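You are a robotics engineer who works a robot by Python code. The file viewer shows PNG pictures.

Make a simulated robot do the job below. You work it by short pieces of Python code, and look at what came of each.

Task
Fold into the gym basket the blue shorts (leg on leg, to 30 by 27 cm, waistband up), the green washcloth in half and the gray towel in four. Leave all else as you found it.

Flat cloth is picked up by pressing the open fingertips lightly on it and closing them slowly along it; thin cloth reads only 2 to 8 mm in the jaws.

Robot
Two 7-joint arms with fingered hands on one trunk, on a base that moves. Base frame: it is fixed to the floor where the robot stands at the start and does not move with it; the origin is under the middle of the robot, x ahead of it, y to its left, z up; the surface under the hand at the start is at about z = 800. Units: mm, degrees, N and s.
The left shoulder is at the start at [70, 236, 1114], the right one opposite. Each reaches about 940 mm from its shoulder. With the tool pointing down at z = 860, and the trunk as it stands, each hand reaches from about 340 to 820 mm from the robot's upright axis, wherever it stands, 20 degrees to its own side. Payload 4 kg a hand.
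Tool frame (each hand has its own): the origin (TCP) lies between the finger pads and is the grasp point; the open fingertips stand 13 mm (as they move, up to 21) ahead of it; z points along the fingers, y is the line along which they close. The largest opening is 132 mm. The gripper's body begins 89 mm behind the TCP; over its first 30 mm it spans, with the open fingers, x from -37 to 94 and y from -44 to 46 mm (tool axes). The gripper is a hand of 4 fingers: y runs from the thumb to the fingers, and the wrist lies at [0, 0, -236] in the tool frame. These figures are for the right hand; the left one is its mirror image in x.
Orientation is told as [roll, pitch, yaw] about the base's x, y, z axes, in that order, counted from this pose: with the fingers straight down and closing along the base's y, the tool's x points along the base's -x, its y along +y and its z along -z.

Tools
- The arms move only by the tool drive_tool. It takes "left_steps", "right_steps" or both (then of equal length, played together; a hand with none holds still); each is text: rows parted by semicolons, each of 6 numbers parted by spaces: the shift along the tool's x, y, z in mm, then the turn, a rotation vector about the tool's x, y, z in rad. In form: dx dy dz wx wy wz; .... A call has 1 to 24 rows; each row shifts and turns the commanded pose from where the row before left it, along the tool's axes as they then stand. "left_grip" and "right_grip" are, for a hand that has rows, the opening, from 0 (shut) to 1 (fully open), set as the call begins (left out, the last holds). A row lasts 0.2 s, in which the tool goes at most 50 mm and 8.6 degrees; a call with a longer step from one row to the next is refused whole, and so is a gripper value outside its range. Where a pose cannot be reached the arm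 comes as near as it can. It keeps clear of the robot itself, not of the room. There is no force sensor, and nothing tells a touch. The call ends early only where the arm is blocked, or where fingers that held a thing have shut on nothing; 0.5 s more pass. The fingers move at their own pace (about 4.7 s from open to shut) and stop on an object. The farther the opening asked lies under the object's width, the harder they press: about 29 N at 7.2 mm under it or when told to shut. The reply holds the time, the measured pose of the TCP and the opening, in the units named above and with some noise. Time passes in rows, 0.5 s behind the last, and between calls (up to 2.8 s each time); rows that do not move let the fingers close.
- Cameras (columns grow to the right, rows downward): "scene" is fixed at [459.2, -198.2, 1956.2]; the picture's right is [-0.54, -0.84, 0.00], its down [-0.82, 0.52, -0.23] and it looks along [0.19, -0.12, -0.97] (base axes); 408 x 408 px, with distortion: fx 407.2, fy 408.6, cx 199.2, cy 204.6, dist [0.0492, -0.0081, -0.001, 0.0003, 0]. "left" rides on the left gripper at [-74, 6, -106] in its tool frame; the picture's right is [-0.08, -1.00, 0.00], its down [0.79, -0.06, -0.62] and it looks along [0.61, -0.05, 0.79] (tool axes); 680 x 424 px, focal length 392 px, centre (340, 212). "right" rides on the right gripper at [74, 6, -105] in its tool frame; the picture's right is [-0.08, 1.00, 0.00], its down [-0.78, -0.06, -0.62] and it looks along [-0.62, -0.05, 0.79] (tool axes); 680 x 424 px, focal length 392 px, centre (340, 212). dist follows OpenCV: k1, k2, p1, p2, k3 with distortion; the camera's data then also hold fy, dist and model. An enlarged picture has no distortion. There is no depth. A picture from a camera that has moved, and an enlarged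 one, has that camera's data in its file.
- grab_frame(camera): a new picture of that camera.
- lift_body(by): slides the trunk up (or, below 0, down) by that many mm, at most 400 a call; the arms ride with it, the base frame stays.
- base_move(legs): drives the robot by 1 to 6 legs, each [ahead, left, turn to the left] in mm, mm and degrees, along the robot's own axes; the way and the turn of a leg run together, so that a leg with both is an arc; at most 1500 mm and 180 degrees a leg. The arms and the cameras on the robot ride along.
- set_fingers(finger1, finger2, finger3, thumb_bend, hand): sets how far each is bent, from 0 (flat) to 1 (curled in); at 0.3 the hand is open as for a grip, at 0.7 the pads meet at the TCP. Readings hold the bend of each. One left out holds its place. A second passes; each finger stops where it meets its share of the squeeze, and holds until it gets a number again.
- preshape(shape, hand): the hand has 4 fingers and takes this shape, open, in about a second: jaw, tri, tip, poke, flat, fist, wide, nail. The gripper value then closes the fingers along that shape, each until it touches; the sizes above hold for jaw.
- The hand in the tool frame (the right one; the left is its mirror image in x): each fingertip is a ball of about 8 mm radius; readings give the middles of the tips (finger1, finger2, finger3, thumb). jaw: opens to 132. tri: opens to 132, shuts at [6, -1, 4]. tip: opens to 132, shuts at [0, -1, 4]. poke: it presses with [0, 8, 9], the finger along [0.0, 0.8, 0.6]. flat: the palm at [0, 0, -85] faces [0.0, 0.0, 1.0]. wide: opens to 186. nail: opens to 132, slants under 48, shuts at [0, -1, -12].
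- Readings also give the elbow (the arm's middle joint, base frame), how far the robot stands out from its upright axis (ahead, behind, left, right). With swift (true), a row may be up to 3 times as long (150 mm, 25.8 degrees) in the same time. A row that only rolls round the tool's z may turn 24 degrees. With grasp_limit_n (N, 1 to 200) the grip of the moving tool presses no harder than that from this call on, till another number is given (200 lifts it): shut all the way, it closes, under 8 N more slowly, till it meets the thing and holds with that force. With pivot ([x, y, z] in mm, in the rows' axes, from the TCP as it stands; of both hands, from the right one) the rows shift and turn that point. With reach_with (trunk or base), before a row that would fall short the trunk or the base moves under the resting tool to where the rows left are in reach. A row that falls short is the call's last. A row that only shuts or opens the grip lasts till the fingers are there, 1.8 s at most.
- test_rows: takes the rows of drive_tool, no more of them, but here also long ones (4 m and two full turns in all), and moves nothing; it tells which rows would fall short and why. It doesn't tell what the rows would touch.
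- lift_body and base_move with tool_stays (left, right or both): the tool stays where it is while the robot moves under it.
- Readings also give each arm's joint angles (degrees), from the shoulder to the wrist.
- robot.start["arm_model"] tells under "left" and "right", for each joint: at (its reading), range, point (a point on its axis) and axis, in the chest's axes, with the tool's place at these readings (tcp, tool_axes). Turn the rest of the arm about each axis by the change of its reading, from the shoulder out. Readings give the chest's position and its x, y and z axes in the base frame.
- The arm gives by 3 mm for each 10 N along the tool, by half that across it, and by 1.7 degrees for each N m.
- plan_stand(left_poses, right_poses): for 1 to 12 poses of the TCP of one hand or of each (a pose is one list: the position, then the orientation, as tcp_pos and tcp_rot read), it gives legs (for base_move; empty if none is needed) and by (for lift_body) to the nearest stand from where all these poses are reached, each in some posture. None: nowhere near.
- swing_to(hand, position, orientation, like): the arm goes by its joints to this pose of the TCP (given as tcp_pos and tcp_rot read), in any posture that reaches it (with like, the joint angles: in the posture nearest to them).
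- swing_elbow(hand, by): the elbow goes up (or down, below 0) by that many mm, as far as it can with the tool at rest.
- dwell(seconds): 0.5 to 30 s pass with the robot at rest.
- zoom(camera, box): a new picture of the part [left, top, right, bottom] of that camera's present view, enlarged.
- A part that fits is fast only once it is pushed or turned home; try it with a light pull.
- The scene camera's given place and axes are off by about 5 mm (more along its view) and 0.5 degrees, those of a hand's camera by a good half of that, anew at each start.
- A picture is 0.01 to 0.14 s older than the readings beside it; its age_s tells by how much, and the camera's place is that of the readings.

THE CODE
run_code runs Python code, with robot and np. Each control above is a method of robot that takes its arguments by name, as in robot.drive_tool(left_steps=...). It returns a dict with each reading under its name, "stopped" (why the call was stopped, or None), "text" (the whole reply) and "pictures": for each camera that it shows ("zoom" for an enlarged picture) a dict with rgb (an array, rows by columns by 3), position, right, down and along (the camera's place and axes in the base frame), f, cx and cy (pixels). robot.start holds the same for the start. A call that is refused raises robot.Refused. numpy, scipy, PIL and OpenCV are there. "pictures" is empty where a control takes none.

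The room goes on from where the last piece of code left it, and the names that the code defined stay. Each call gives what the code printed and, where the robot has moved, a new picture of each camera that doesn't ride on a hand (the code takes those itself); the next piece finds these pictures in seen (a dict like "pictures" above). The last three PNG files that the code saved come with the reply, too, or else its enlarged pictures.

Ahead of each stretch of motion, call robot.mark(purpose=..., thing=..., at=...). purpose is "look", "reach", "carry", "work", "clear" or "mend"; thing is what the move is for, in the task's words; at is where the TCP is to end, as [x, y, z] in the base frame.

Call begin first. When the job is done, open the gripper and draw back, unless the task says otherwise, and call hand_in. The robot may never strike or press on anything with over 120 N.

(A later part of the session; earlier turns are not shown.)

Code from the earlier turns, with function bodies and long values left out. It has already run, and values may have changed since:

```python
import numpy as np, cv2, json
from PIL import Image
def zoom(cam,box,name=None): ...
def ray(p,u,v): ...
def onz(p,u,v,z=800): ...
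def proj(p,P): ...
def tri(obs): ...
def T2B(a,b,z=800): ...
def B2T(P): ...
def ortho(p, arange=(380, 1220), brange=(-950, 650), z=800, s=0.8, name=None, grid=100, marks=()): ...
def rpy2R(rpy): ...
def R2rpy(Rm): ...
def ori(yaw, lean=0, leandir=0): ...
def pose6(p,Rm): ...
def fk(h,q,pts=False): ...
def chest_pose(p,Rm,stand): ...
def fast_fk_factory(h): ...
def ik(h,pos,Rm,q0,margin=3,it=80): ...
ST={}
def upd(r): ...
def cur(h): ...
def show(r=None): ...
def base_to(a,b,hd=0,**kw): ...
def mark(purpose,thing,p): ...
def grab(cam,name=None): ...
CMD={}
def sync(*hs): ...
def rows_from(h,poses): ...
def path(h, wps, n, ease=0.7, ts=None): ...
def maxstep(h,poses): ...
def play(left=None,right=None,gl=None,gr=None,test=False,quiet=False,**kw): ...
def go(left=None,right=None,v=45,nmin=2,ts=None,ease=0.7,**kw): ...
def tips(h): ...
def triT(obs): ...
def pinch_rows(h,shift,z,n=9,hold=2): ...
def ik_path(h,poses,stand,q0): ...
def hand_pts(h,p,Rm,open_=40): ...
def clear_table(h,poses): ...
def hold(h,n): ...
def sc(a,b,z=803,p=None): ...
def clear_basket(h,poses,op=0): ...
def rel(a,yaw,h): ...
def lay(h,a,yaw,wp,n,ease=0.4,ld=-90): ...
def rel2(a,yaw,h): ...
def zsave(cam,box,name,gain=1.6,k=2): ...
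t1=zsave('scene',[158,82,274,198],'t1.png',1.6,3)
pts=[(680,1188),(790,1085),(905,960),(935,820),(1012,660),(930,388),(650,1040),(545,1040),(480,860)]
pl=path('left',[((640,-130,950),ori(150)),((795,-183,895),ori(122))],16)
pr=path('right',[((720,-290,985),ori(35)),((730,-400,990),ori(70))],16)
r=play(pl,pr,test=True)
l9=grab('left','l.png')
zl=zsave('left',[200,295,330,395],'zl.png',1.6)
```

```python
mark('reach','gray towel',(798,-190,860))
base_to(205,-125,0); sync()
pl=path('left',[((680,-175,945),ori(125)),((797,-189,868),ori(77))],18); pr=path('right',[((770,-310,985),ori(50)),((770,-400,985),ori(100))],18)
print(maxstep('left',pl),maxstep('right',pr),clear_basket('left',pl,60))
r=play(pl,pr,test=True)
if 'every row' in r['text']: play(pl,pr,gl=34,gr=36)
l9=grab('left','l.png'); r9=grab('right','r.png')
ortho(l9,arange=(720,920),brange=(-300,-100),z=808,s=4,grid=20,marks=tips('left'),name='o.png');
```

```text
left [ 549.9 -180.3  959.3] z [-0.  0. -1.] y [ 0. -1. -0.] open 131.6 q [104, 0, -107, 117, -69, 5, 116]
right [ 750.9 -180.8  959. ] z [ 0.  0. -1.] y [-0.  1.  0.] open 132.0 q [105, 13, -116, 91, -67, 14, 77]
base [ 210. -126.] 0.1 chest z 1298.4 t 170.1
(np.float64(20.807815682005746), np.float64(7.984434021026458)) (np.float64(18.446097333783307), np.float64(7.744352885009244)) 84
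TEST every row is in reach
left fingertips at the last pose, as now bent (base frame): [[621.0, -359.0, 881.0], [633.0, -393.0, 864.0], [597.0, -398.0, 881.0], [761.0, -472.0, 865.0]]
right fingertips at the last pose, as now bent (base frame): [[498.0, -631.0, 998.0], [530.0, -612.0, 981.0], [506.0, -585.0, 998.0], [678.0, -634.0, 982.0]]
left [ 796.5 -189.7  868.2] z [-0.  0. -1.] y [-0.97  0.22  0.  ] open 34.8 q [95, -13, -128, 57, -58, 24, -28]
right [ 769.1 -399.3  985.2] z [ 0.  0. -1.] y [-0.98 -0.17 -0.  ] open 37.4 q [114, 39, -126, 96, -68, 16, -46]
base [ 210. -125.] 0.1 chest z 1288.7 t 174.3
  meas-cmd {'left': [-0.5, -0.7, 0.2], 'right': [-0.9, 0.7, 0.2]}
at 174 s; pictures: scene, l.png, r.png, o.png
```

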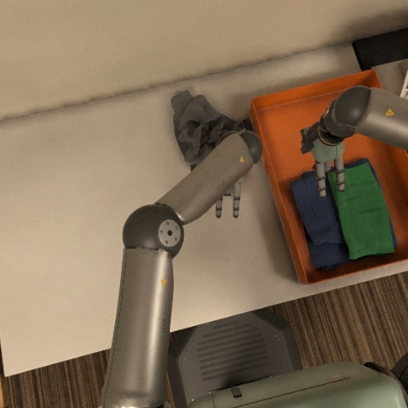

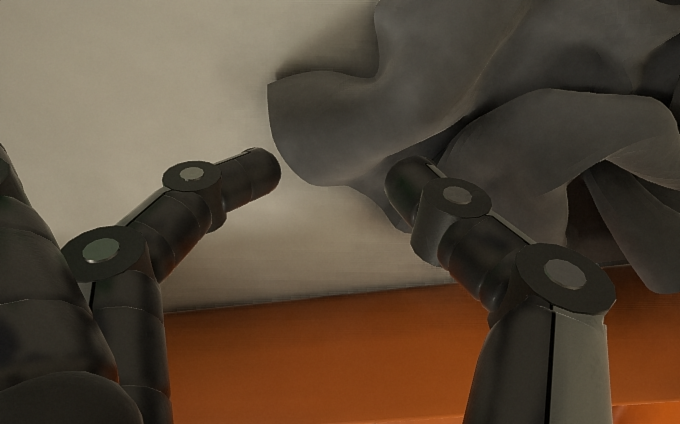

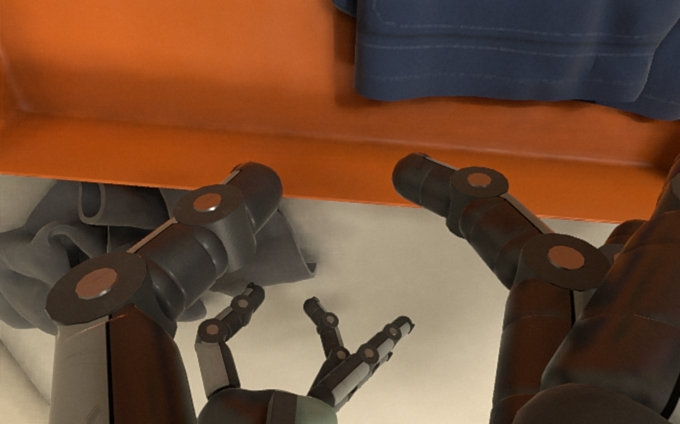

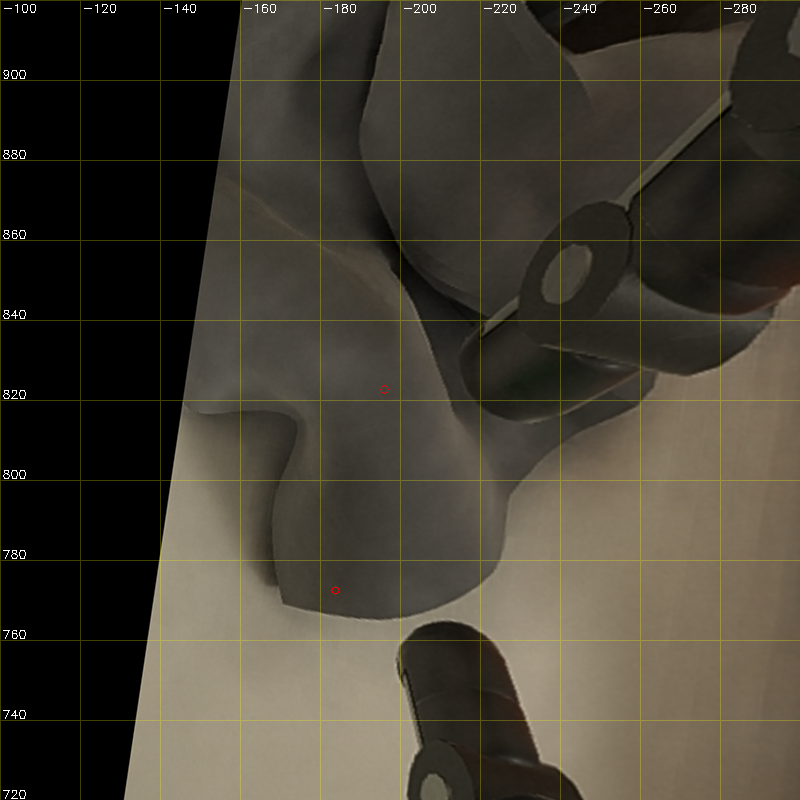

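```python
def dens(c,n=300):
    c=np.array(c,float); s=np.r_[0,np.cumsum(np.linalg.norm(np.diff(c,axis=0),axis=1))]; t=np.linspace(0,s[-1],n)
    return np.stack([np.interp(t,s,c[:,0]),np.interp(t,s,c[:,1])],1)
cz=dens([(815,165),(790,230),(750,300),(700,360),(620,405),(540,428),(490,425),(450,385),(400,337),(340,335),(270,365),(200,455)])/2
for u,v in [(267,84),(268,110),(275,143),(290,168),(310,184),(345,185),(375,200),(395,228)]:
    best=min((tri([(l9,u,v),(zl,x,y)]) for x,y in cz),key=lambda r:np.linalg.norm(r[0]-onz(l9,u,v,r[0][2]))) 
    print((u,v),B2T(best[0]).round(),best[1])
zsave('right',[230,180,370,310],'zr.png',1.8)
zsave('scene',[290,145,408,280],'z.png',1.3)
```

```text
(267, 84) [ 768. -176.  803.] [2.9, 2.9]
(268, 110) [ 768. -180.  813.] [0.0, 0.0]
(275, 143) [ 771. -188.  829.] [0.0, 0.0]
(290, 168) [ 776. -198.  834.] [0.0, 0.0]
(310, 184) [ 782. -207.  833.] [0.1, 0.1]
(345, 185) [ 796. -216.  824.] [0.0, 0.0]
(375, 200) [ 809. -242.  804.] [0.1, 0.1]
(395, 228) [ 818. -256.  812.] [0.0, 0.0]
at 174 s; pictures: zr.png, z.png
```

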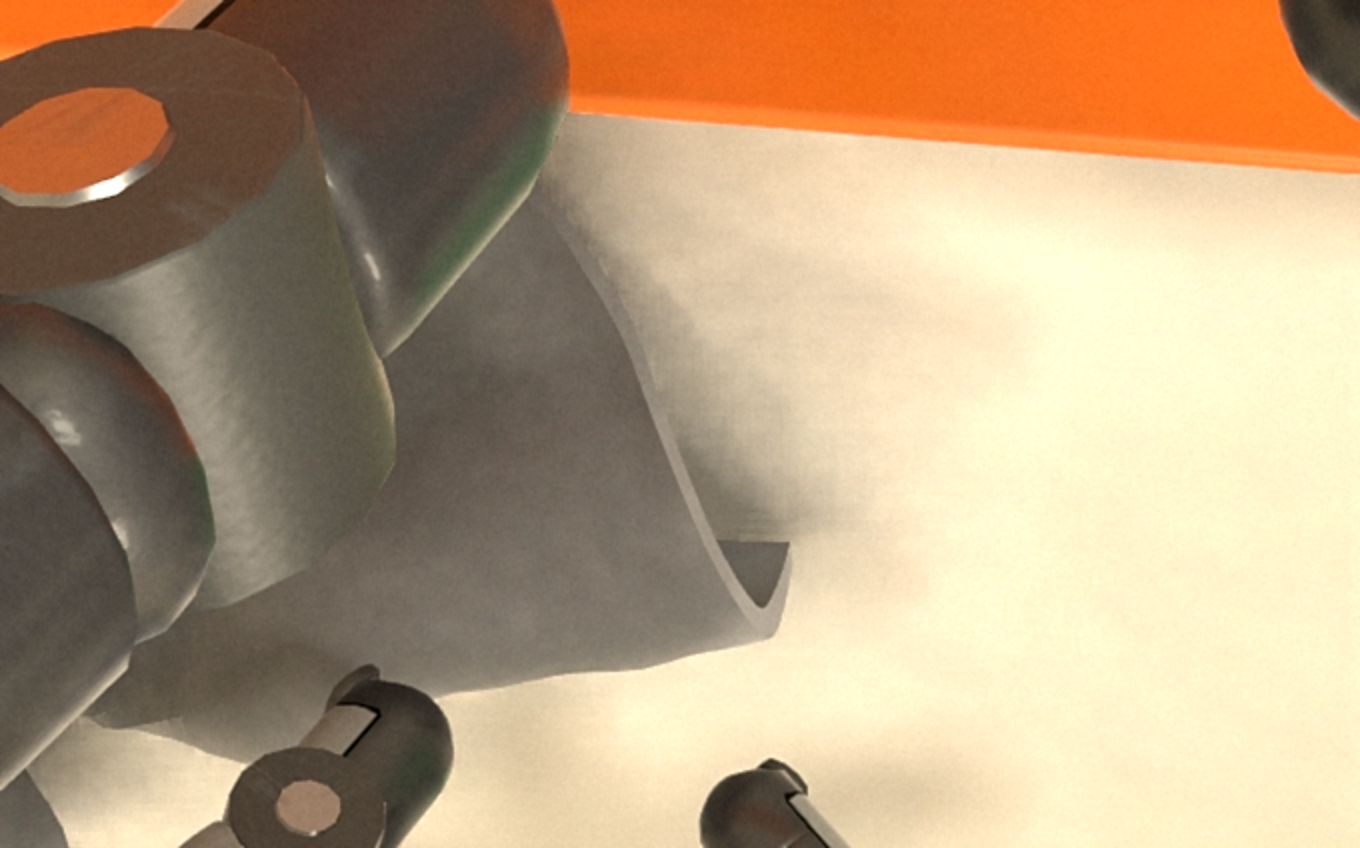

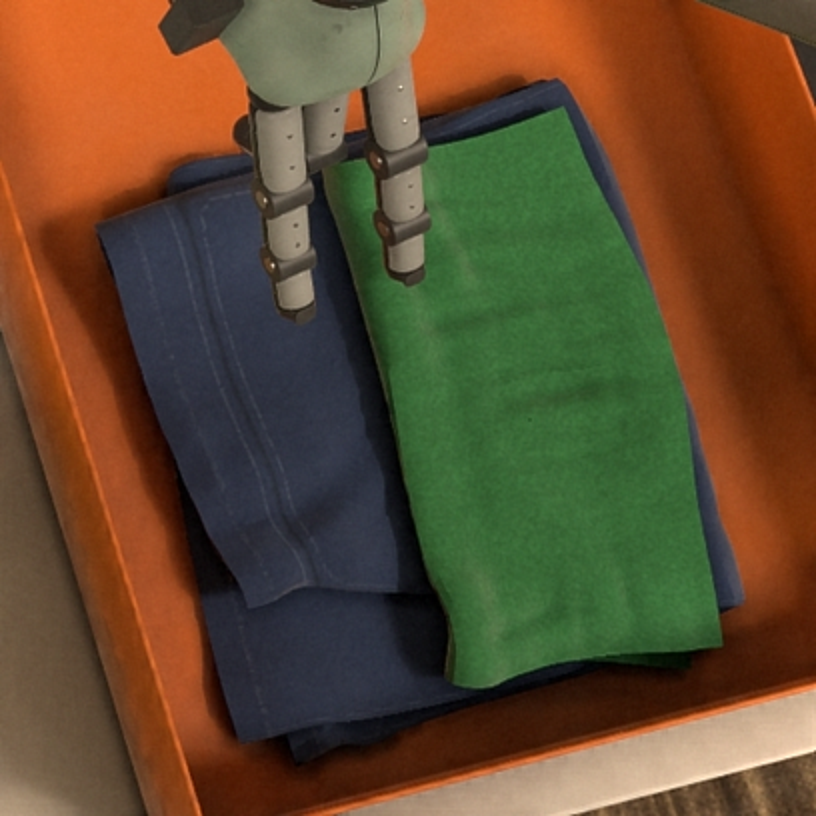

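```python
mark('reach','gray towel',(791,-193,823))
go([((792,-192,852),ori(20)),((791,-193,823),None)],None,gl=44,ts=[3,4.5])
mark('work','gray towel',(791,-193,823))
play(hold('left',10),None,gl=0)
print(ST['left_fingertips'])
l9=grab('left','l.png'); zsave('right',[150,180,420,400],'zr.png',1.6)
```

```text
left [ 791.2 -192.7  822.8] z [ 0.  0. -1.] y [-0.34  0.94  0.  ] open 43.8 q [87, -14, -125, 50, -60, 19, -91]
right [ 769.  -399.7  985.3] z [ 0.  0. -1.] y [-0.98 -0.17 -0.  ] open 37.4 q [114, 39, -126, 96, -68, 16, -46]
base [ 210. -125.] 0.1 chest z 1291.3 t 177.7
  meas-cmd {'left': [0.2, 0.3, -0.2]}
left [ 791.1 -192.7  822.9] z [ 0.  0. -1.] y [-0.34  0.94  0.  ] open 0.0 q [87, -14, -125, 50, -60, 19, -91]
right [ 769.  -399.7  985.3] z [ 0.  0. -1.] y [-0.98 -0.17 -0.  ] open 37.4 q [114, 39, -126, 96, -68, 16, -46]
base [ 210. -125.] 0.1 chest z 1291.3 t 182.1
  meas-cmd {'left': [0.1, 0.3, -0.1]}
[[-22.9, 78.1, 4.2], [0.1, 9.5, 4.8], [23.3, 84.6, 1.1], [0.6, -10.5, 3.3]]
at 182 s; pictures: scene, l.png, zr.png
```

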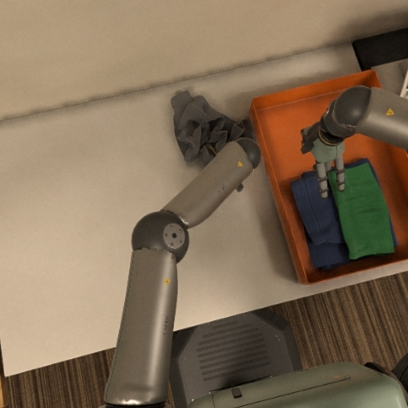

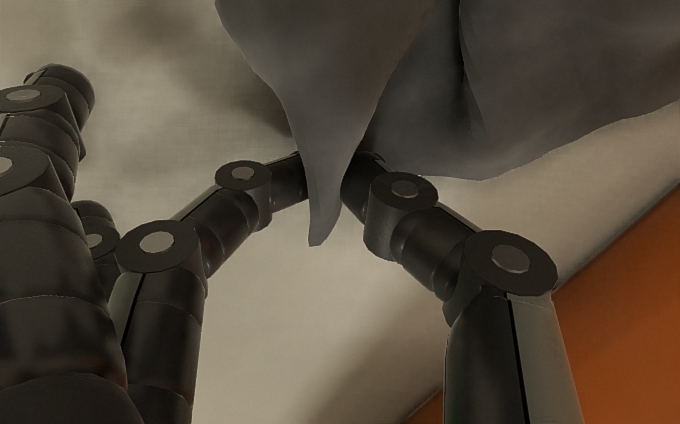

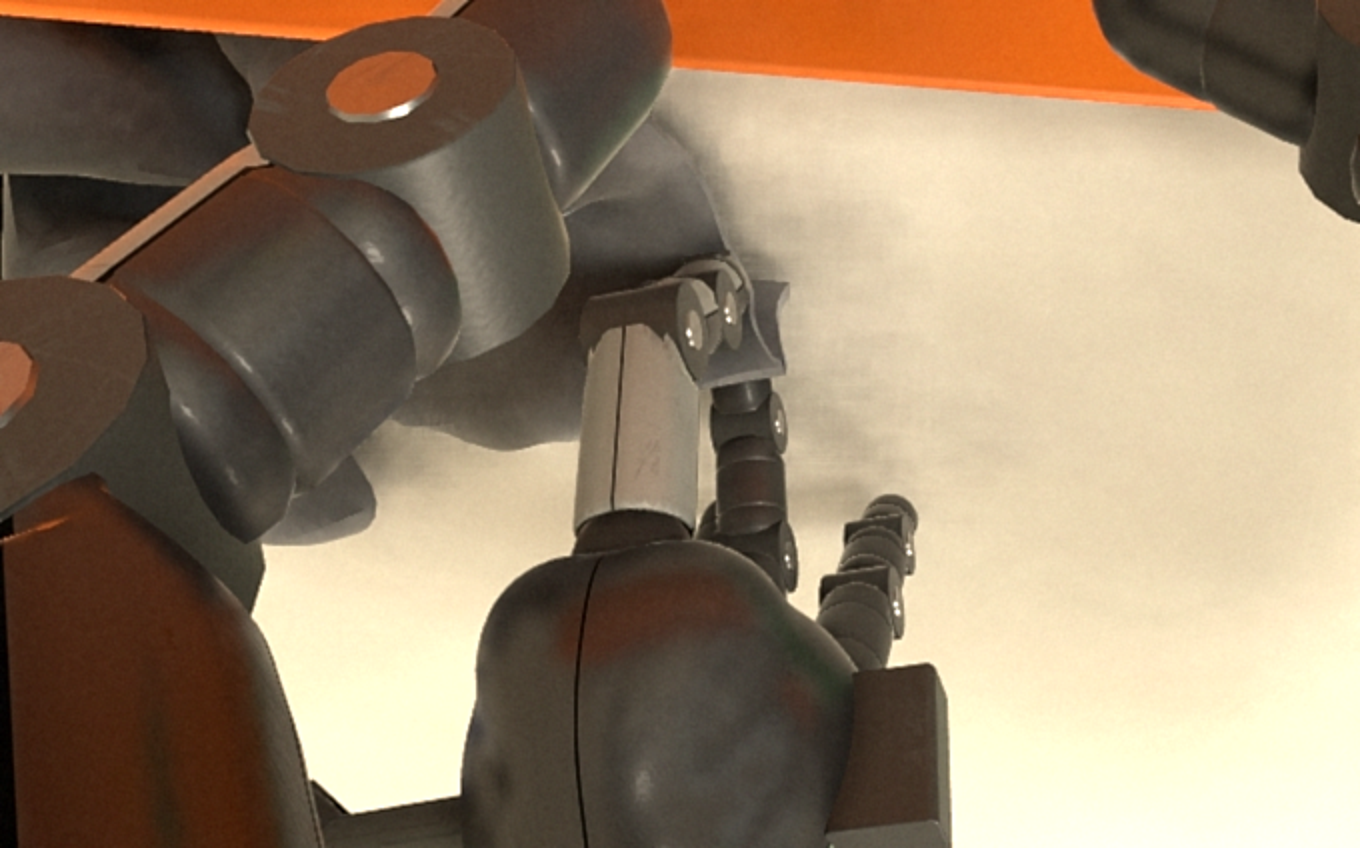

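```python
mark('work','gray towel',(590,-40,855))
go([((700,-150,850),ori(22)),((590,-40,855),ori(25))],None,v=25)
l9=grab('left','l.png'); r9=grab('right','r.png')
t1=zsave('scene',[130,90,310,270],'t1.png',1.5,3)
```

```text
left [590.  -39.5 855.2] z [-0. -0. -1.] y [-0.42  0.91  0.  ] open 0.0 q [93, 22, -118, 119, -65, -10, -61]
right [ 768.9 -399.2  985.4] z [ 0.  0. -1.] y [-0.98 -0.17 -0.  ] open 37.4 q [114, 39, -126, 96, -68, 16, -46]
base [ 210. -125.] 0.1 chest z 1290.7 t 185.6
  meas-cmd {'left': [0.0, 0.5, 0.2]}
at 186 s; pictures: scene, l.png, r.png, t1.png
```

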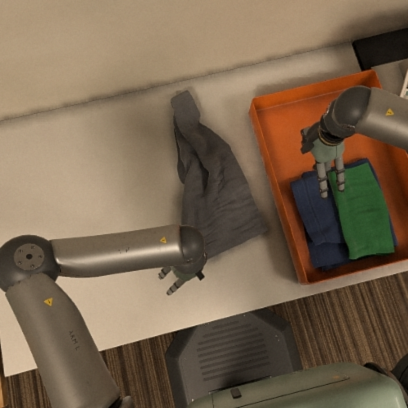

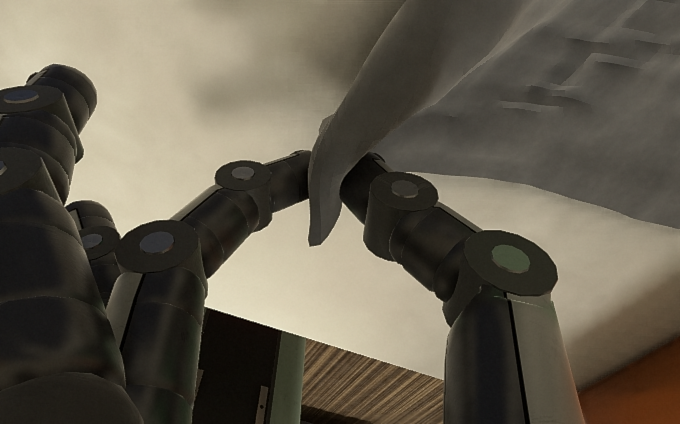

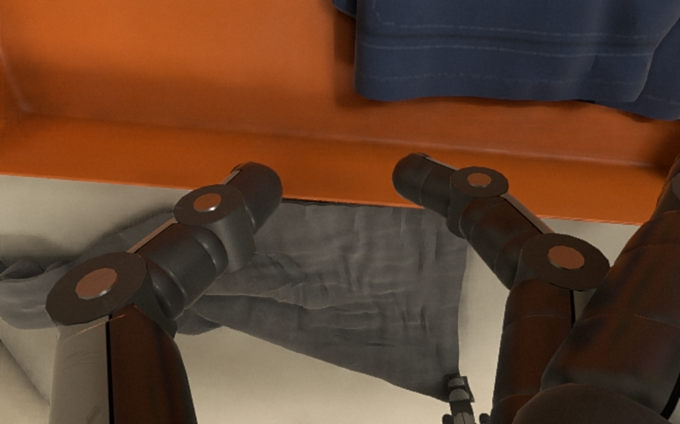

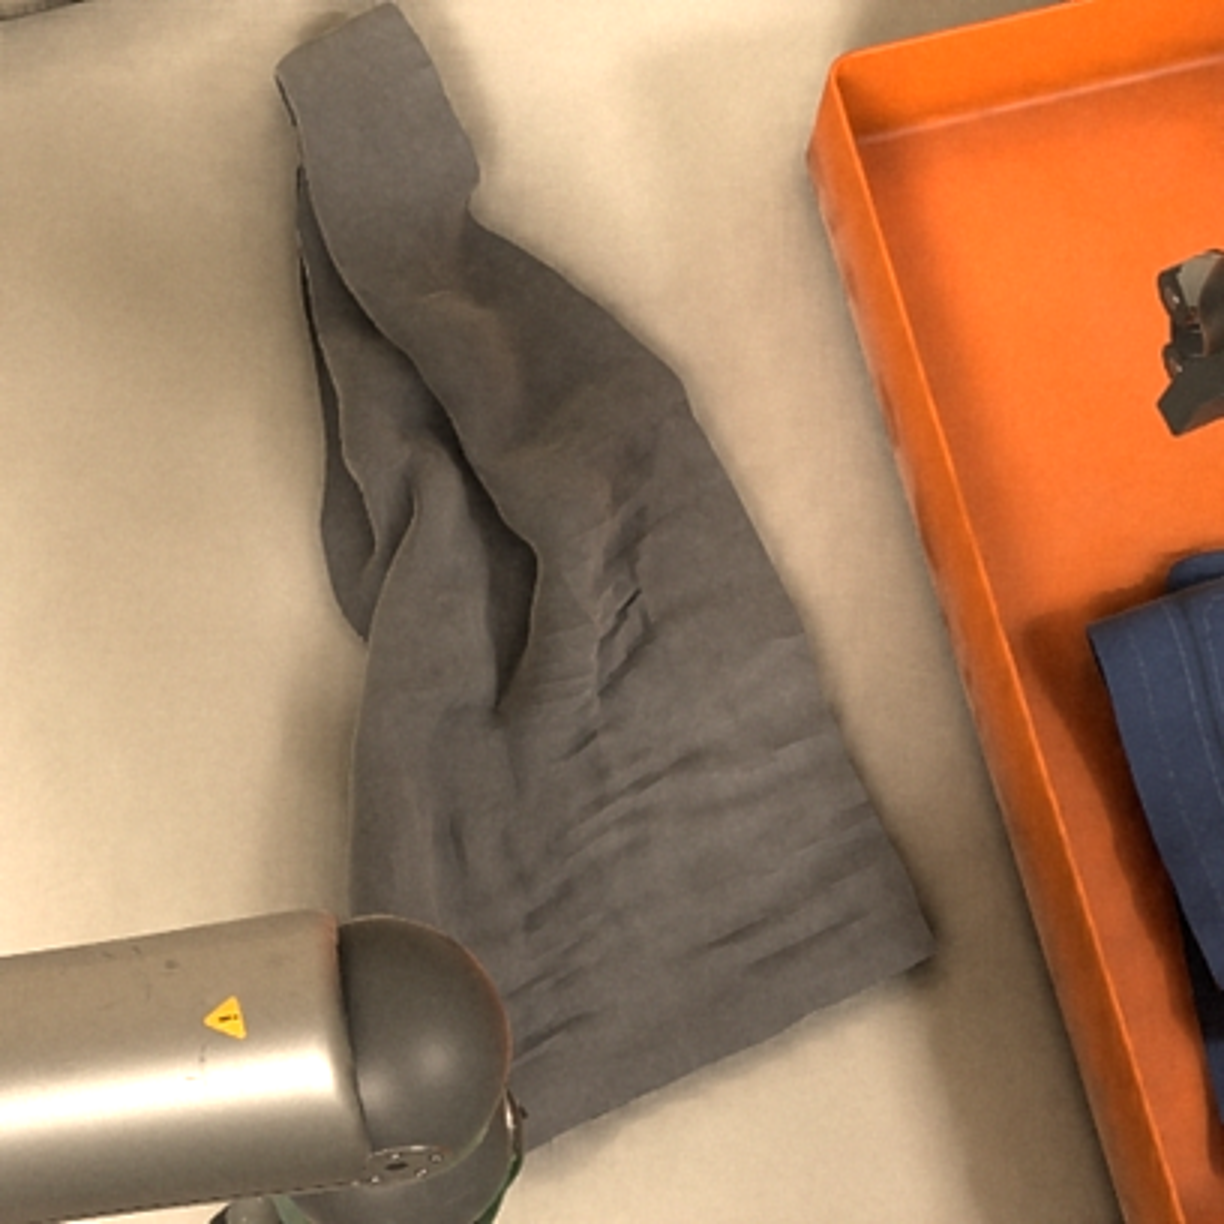

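```python
for u,v in [(935,955),(800,1020),(600,1118),(835,720),(680,385),(390,5),(278,68)]: print((u,v),B2T(onz(t1,u/3,v/3,805)).round())
B_=B2T(onz(t1,935/3,955/3,805))
tgt=(B_[0]+24,B_[1]+14,868)
pr=path('right',[((690,-275,940),ori(95)),(tgt,ori(92))],9)
print(tgt,clear_basket('right',pr,36),maxstep('right',pr))
mark('reach','gray towel',(tgt[0],tgt[1],816)); play(None,pr,gr=32)
r9=grab('right','r.png'); print(ST['right_fingertips'])
ortho(r9,arange=(560,760),brange=(-340,-140),z=804,s=4,grid=20,marks=tips('right'),name='o.png');
```

```text
(935, 955) [ 638. -277.  805.]
(800, 1020) [ 625. -215.  805.]
(600, 1118) [ 606. -124.  805.]
(835, 720) [ 746. -264.  805.]
(680, 385) [ 909. -239.  805.]
(390, 5) [1118. -158.  805.]
(278, 68) [1100. -102.  805.]
(np.float64(661.6957242410746), np.float64(-263.30034248590187), 868) 21 (np.float64(34.91966596531603), np.float64(1.1959102943262079))
left [590.  -39.4 855. ] z [-0. -0. -1.] y [-0.42  0.91  0.  ] open 0.0 q [93, 22, -118, 119, -65, -10, -61]
right [ 661.5 -262.6  868.8] z [ 0. -0. -1.] y [-1.   -0.04  0.  ] open 31.7 q [98, 28, -122, 111, -62, -3, -12]
base [ 210. -125.] 0.1 chest z 1292.0 t 188.4
  meas-cmd {'right': [-0.2, 0.7, 0.8]}
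[[22.9, 102.6, -12.9], [-0.3, 24.5, 4.7], [-23.2, 100.1, -10.0], [0.3, -24.8, 3.0]]
at 188 s; pictures: scene, r.png, o.png
```

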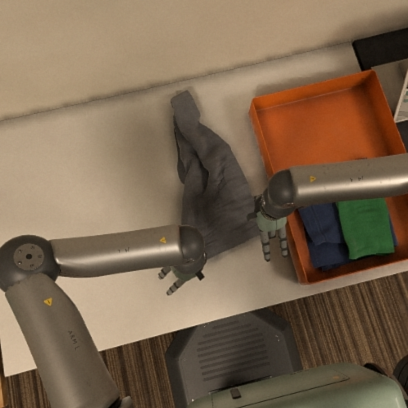

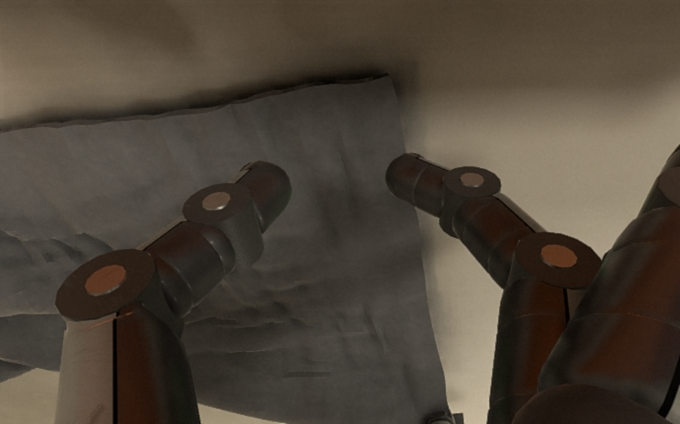

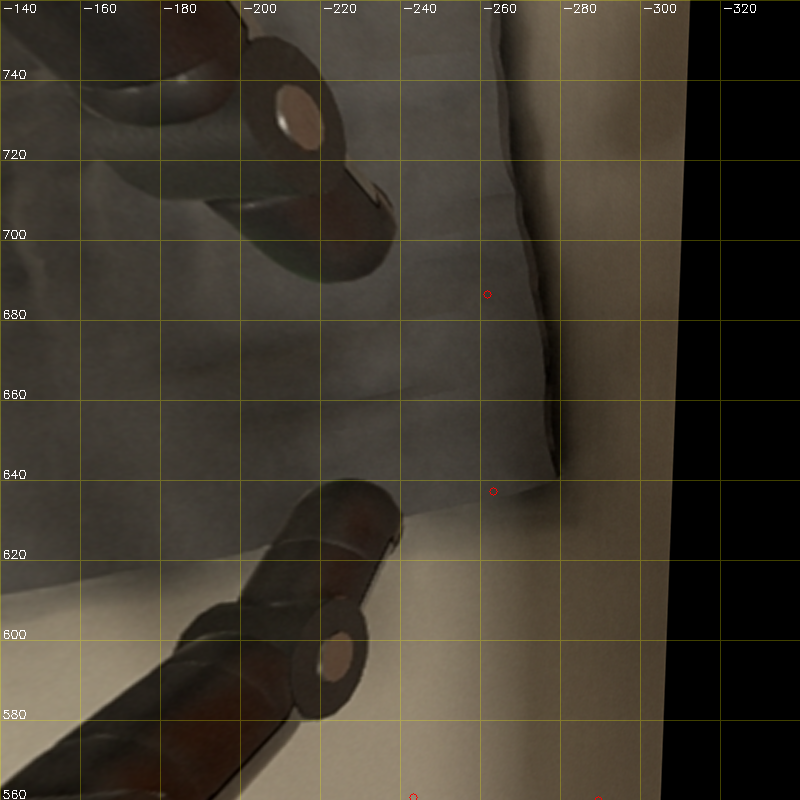

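```python
go(None,[((666,-260,826),ori(98)),((666,-260,812),None)],v=16,ease=0.9)
mark('work','gray towel',(666,-260,816))
play(None,pinch_rows('right',(0,0),812.5,n=5,hold=2),gr=0)
print(ST['right_fingertips'])
r9=grab('right','r.png')
```

```text
left [589.2 -39.  855.2] z [-0. -0. -1.] y [-0.42  0.91  0.  ] open 0.0 q [93, 22, -118, 119, -65, -10, -61]
right [ 666.7 -259.2  817.5] z [ 0.01 -0.01 -1.  ] y [-0.99 -0.14 -0.01] open 33.2 q [93, 25, -125, 105, -56, -6, -20]
base [ 210. -125.] 0.1 chest z 1291.0 t 190.0
  meas-cmd {'right': [0.7, 0.8, 5.5]}
left [589.3 -38.7 855.4] z [-0. -0. -1.] y [-0.42  0.91  0.  ] open 0.0 q [93, 22, -118, 119, -65, -10, -61]
right [ 667.7 -258.3  817.4] z [ 0. -0. -1.] y [-0.99 -0.14 -0.  ] open 4.8 q [93, 25, -125, 105, -56, -6, -21]
base [ 210. -125.] 0.1 chest z 1290.8 t 193.6
  meas-cmd {'right': [1.7, 1.7, 4.9]}
[[23.3, 78.2, 3.7], [0.2, 3.9, 5.4], [-22.7, 79.1, 4.0], [-0.3, -15.4, 2.3]]
at 194 s; pictures: scene, r.png
```

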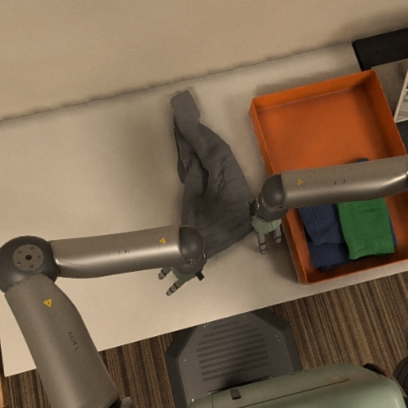

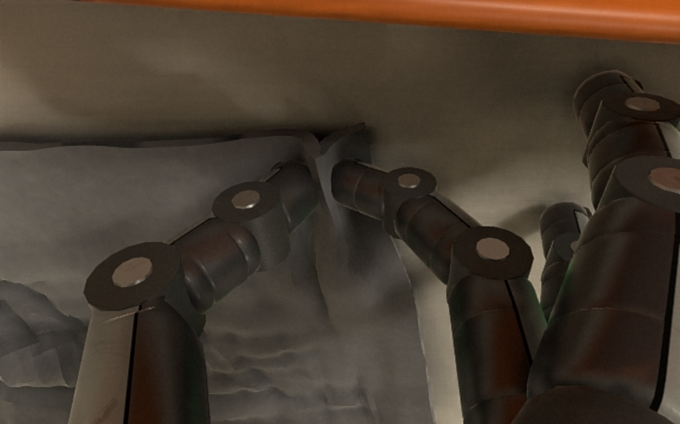

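```python
mark('carry','gray towel',(620,-178,1420))
pl=path('left',[((598,-20,900),ori(20)),((620,58,1250),ori(5))],14,0.5); pr=path('right',[((662,-244,880),ori(97)),((620,-178,1250),ori(90))],14,0.5)
print(maxstep('left',pl),maxstep('right',pr),[round(np.linalg.norm(a[0]-b[0])) for a,b in zip(pl,pr)])
r=play(pl,pr,test=True)
if 'every row' in r['text']:
    play(pl,pr)
    upd(robot.lift_body(by=160)); sync(); show()
l9=grab('left','l.png'); r9=grab('right','r.png')
t1=zsave('scene',[60,130,300,370],'t1.png',1.4,2)
```

```text
(np.float64(37.36311468939552), np.float64(2.2226550527303477)) (np.float64(40.89209047448802), np.float64(0.7568951738262493)) [238, 239, 239, 239, 240, 241, 241, 241, 241, 241, 240, 239, 237, 236]
TEST every row is in reach
left fingertips at the last pose, as now bent (base frame): [[647.0, -71.0, 1246.0], [609.0, -132.0, 1245.0], [604.0, -53.0, 1249.0], [604.0, -151.0, 1246.0]]
right fingertips at the last pose, as now bent (base frame): [[449.0, -362.0, 1247.0], [527.0, -363.0, 1246.0], [463.0, -318.0, 1246.0], [545.0, -369.0, 1249.0]]
left [ 619.6   58.7 1250. ] z [-0. -0. -1.] y [-0.09  1.   -0.  ] open 0.0 q [156, 35, -122, 118, -76, 50, -100]
right [ 619.  -177.7 1250.3] z [ 0.  0. -1.] y [-1.   -0.01 -0.  ] open 4.8 q [148, 19, -109, 110, -71, 51, 1]
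base [ 210. -125.] 0.1 chest z 1290.6 t 197.6
  meas-cmd {'left': [-0.4, 0.7, 0.0], 'right': [-1.0, 0.3, 0.3]}
left [ 619.6   59.  1409.7] z [-0. -0. -1.] y [-0.09  1.   -0.  ] open 0.0 q [156, 35, -122, 118, -76, 50, -100]
right [ 619.1 -177.5 1410.2] z [ 0. -0. -1.] y [-1. -0. -0.] open 4.8 q [148, 19, -109, 111, -71, 51, 1]
base [ 210. -125.] 0.1 chest z 1450.4 t 200.4
at 202 s; pictures: scene, l.png, r.png, t1.png
```

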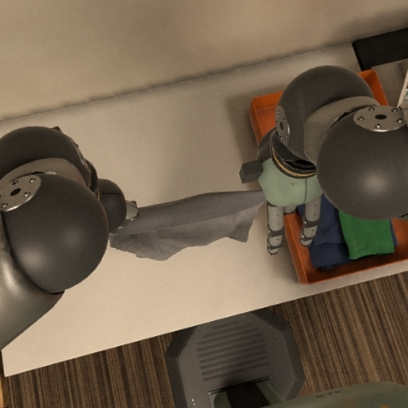

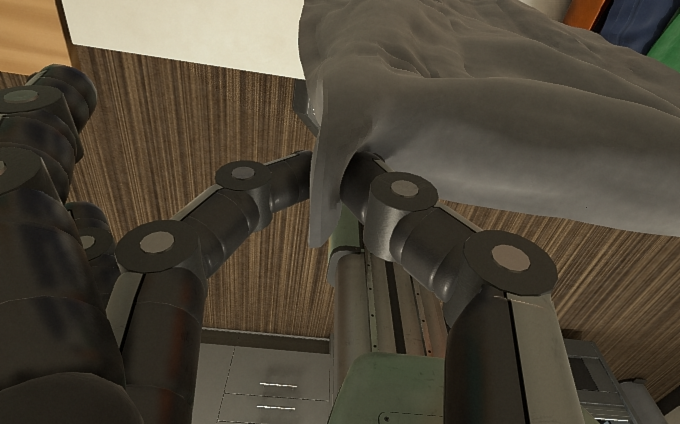

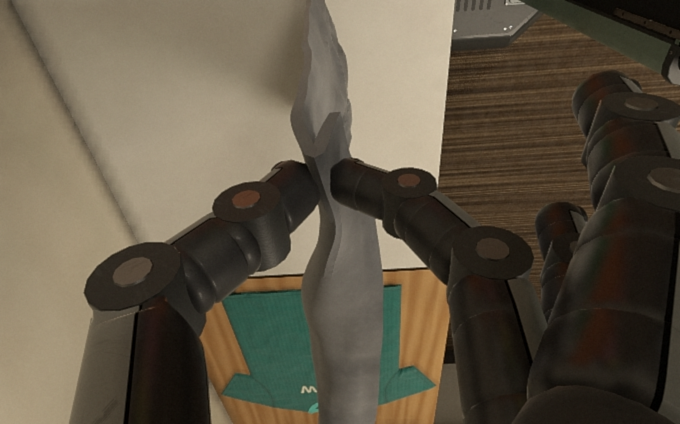

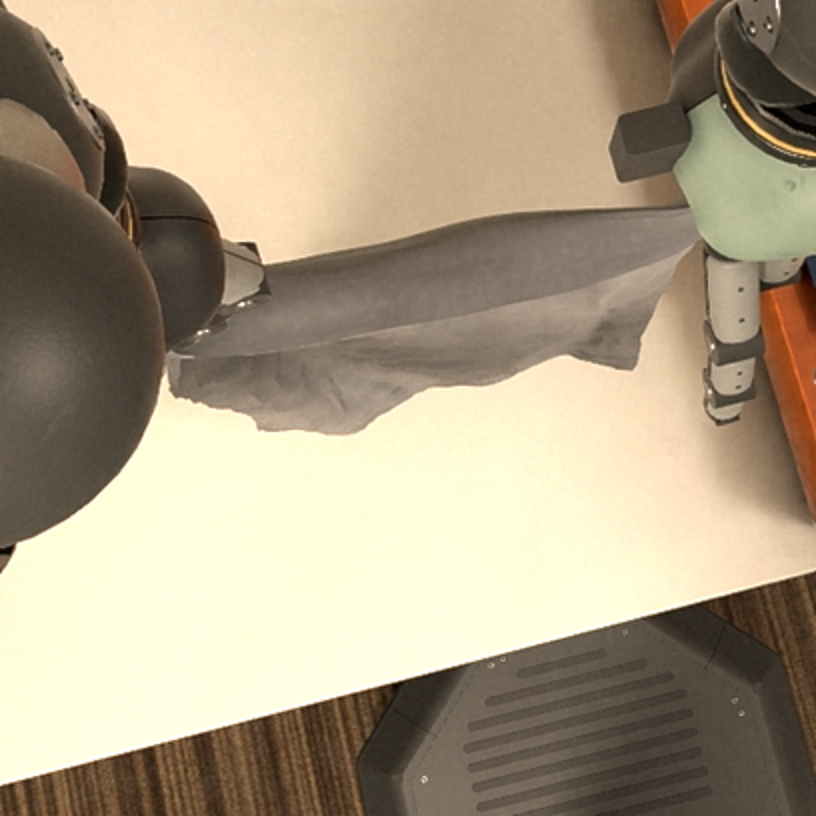

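```python
t1=zsave('scene',[100,165,270,335],'t1.png',1.2,3)
t2=zsave('scene',[102,205,182,285],'t2.png',1.2,2)
zr=zsave('right',[230,0,430,125],'zr.png',1.3)
for z in (803,850,900): print(z,[B2T(onz(t1,u/3,v/3,z)).round() for u,v in ((1060,550),(260,680),(85,610))])
```

```text
803 [array([ 623., -214.,  803.]), array([649., 103., 803.]), array([692., 164., 803.])]
850 [array([ 618., -207.,  850.]), array([643.,  97., 850.]), array([685., 155., 850.])]
900 [array([ 612., -200.,  900.]), array([636.,  91., 900.]), array([676., 147., 900.])]
at 204 s; pictures: t1.png, t2.png, zr.png
```

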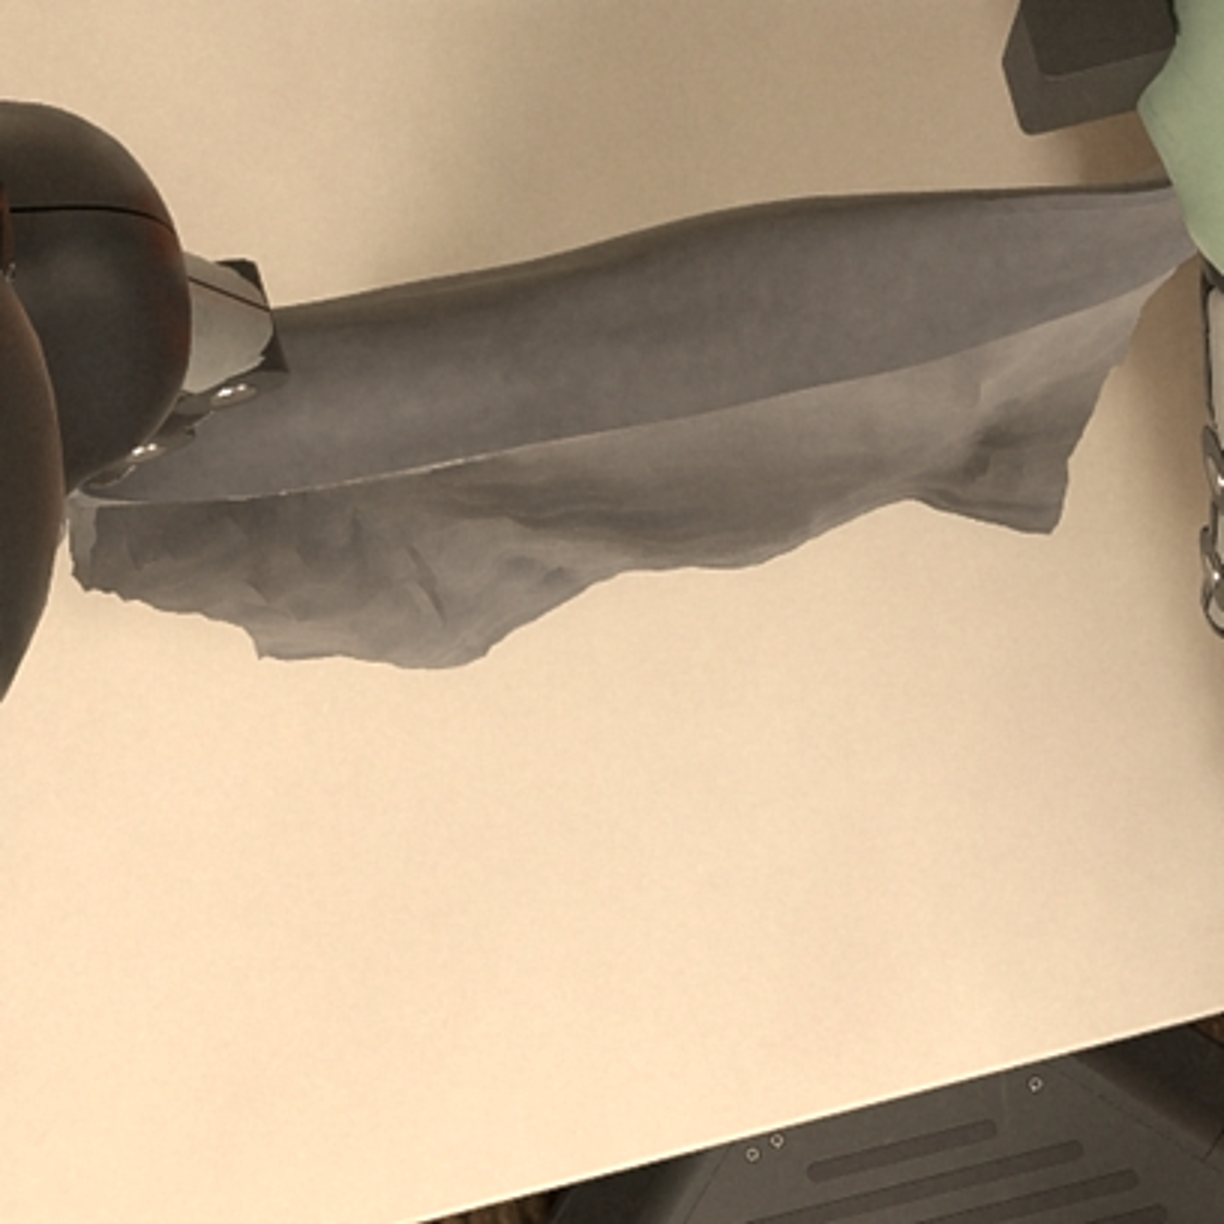

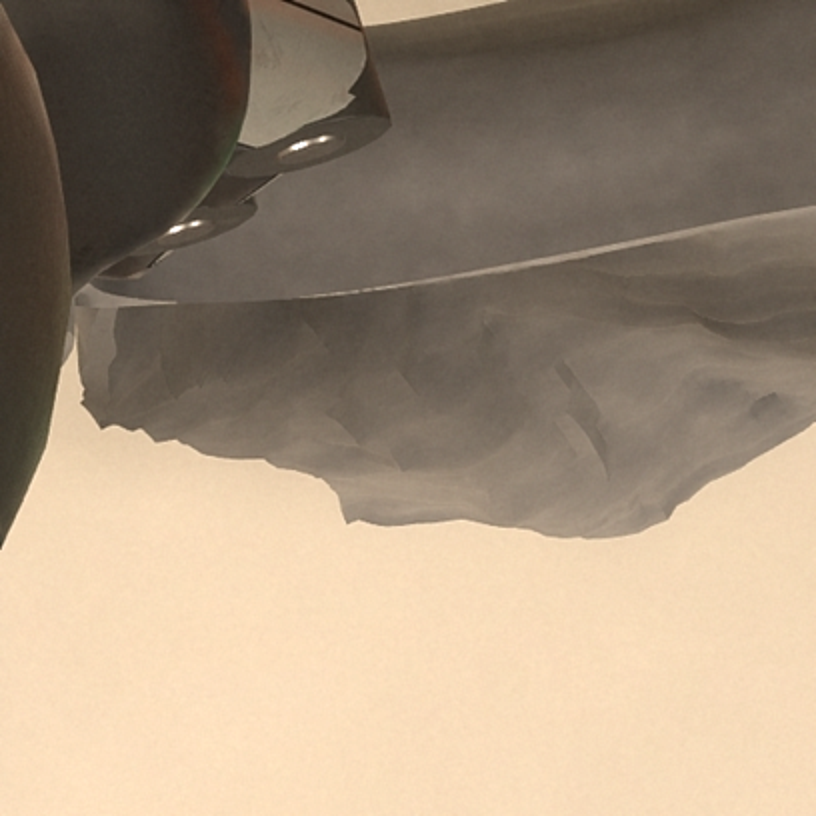

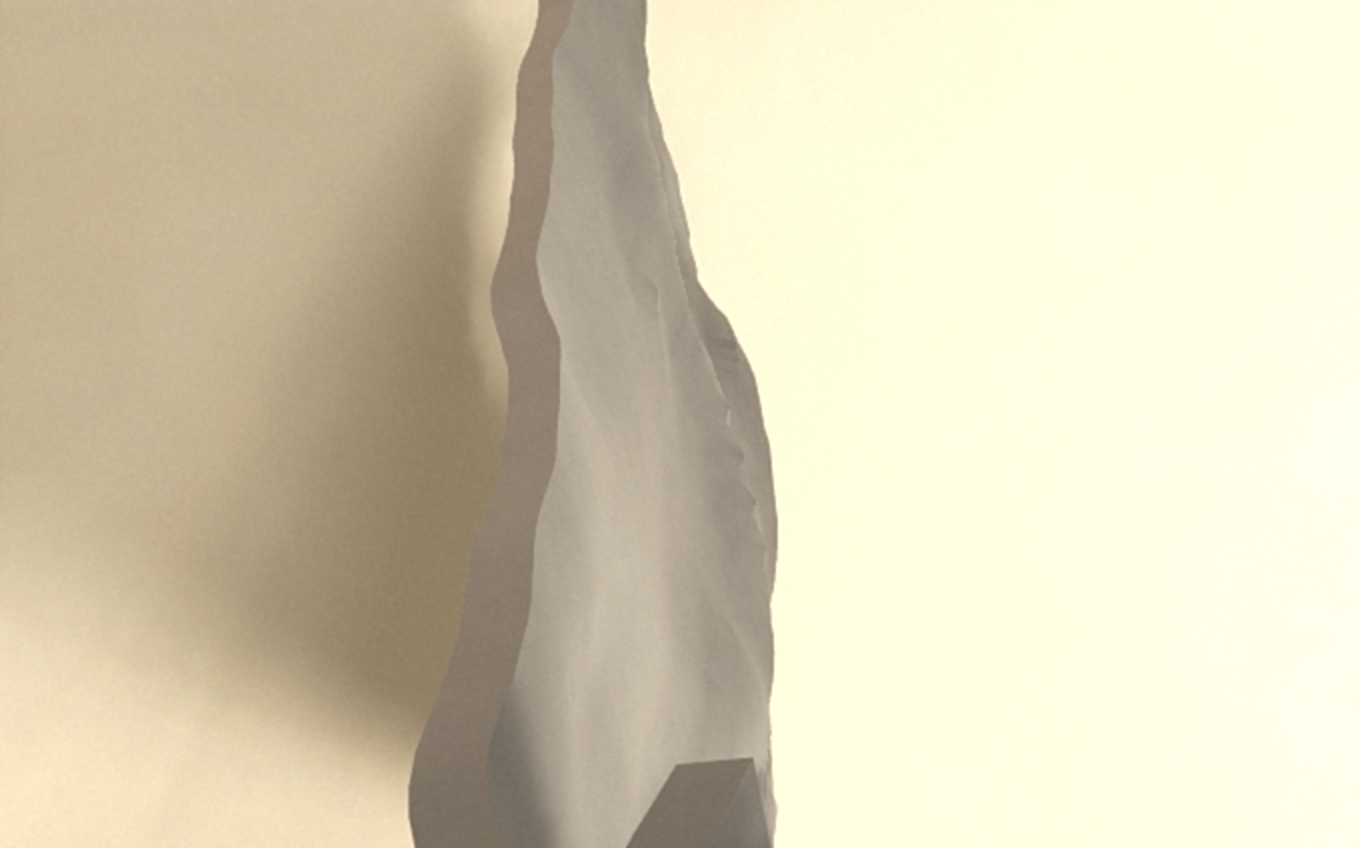

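```python
mark('work','gray towel',(590,-160,1340))
base_to(130,-105,0); sync()
t1=zsave('scene',[100,180,270,350],'t1.png',1.2,2)
bl=CMD['left'][0][1]; br=CMD['right'][0][1]
go([((585,bl,1335),None)],[((585,br,1335),None)],v=22,ease=0.6)
t2=zsave('scene',[100,180,270,350],'t2.png',1.2,2)
r9=grab('right','r.png')
```

```text
left [ 531.    81.3 1412.8] z [ 0.01 -0.   -1.  ] y [-0.09  1.   -0.  ] open 0.0 q [156, 35, -122, 118, -76, 50, -100]
right [ 529.6 -155.3 1413.4] z [ 0.01 -0.   -1.  ] y [-1.   -0.   -0.01] open 4.8 q [148, 19, -109, 111, -71, 51, 1]
base [ 127. -104.] 0.0 chest z 1450.6 t 205.2
left [ 591.4   79.3 1333.2] z [-0. -0. -1.] y [-0.09  1.   -0.  ] open 0.0 q [144, 33, -125, 115, -70, 39, -100]
right [ 591.4 -156.5 1333.1] z [ 0. -0. -1.] y [-1. -0. -0.] open 4.8 q [138, 16, -115, 107, -67, 40, -1]
base [ 127. -105.] 0.0 chest z 1450.3 t 208.0
  meas-cmd {'left': [6.4, -2.0, -1.8], 'right': [6.4, -1.3, -1.9]}
at 210 s; pictures: scene, t1.png, t2.png, r.png
```

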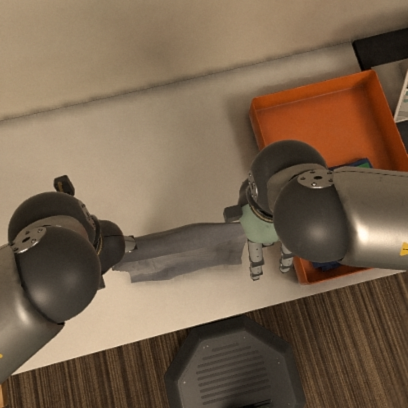

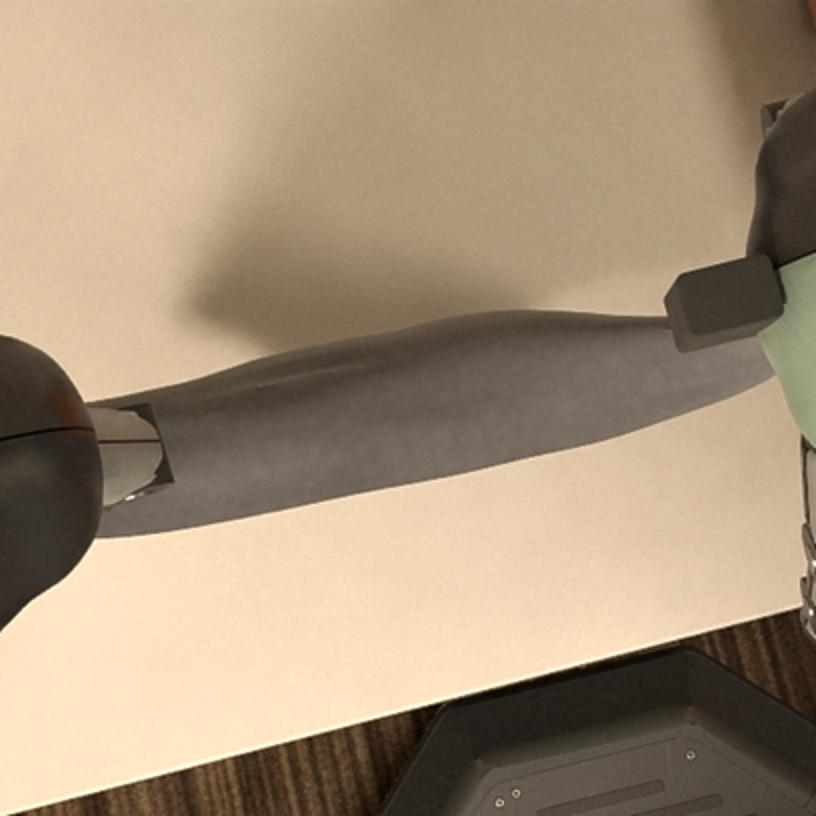

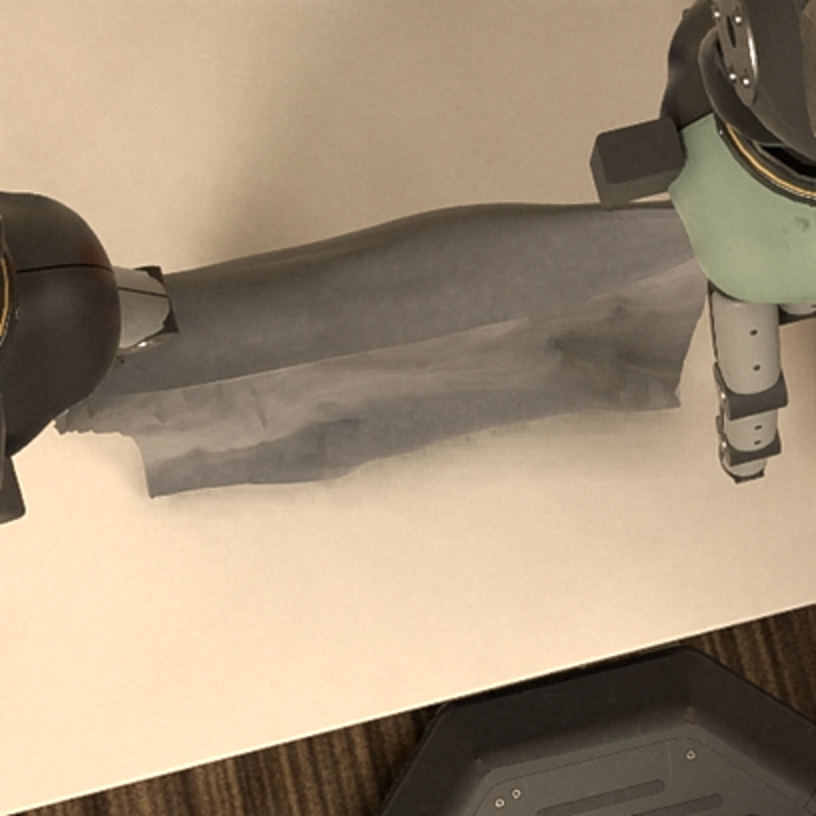

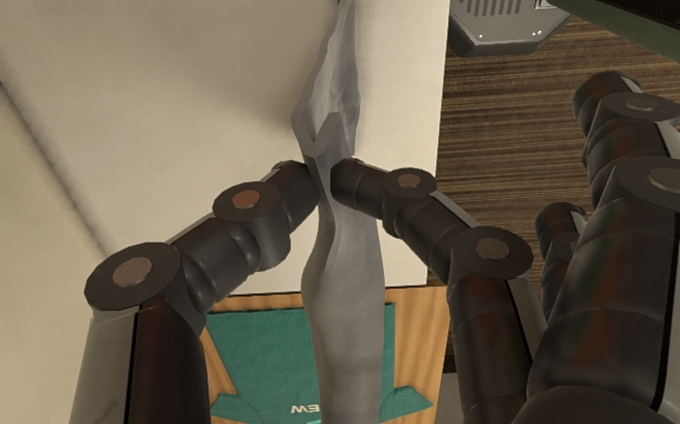

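```python
sync(); bl=CMD['left'][0][1]; br=CMD['right'][0][1]
mark('work','gray towel',(735,br,1200))
go([((735,bl,1200),None)],[((735,br,1200),None)],v=25,ease=0.6)
t2=zsave('scene',[100,150,280,330],'t2.png',1.2,2)
ortho(t2,arange=(480,900),brange=(-300,220),z=803,s=2,grid=50,name='o.png');
l9=grab('left','l.png')
```

```text
left [ 736.3   78.9 1199.2] z [ 0. -0. -1.] y [-0.09  1.   -0.  ] open 0.0 q [119, 22, -129, 85, -65, 29, -115]
right [ 736. -155. 1200.] z [ 0. -0. -1.] y [-1.  0. -0.] open 4.8 q [118, 4, -128, 77, -61, 34, -18]
base [ 128. -106.] -0.2 chest z 1450.4 t 213.2
  meas-cmd {'left': [1.3, -0.4, -0.8], 'right': [1.0, 1.6, 0.0]}
at 214 s; pictures: scene, t2.png, o.png, l.png
```

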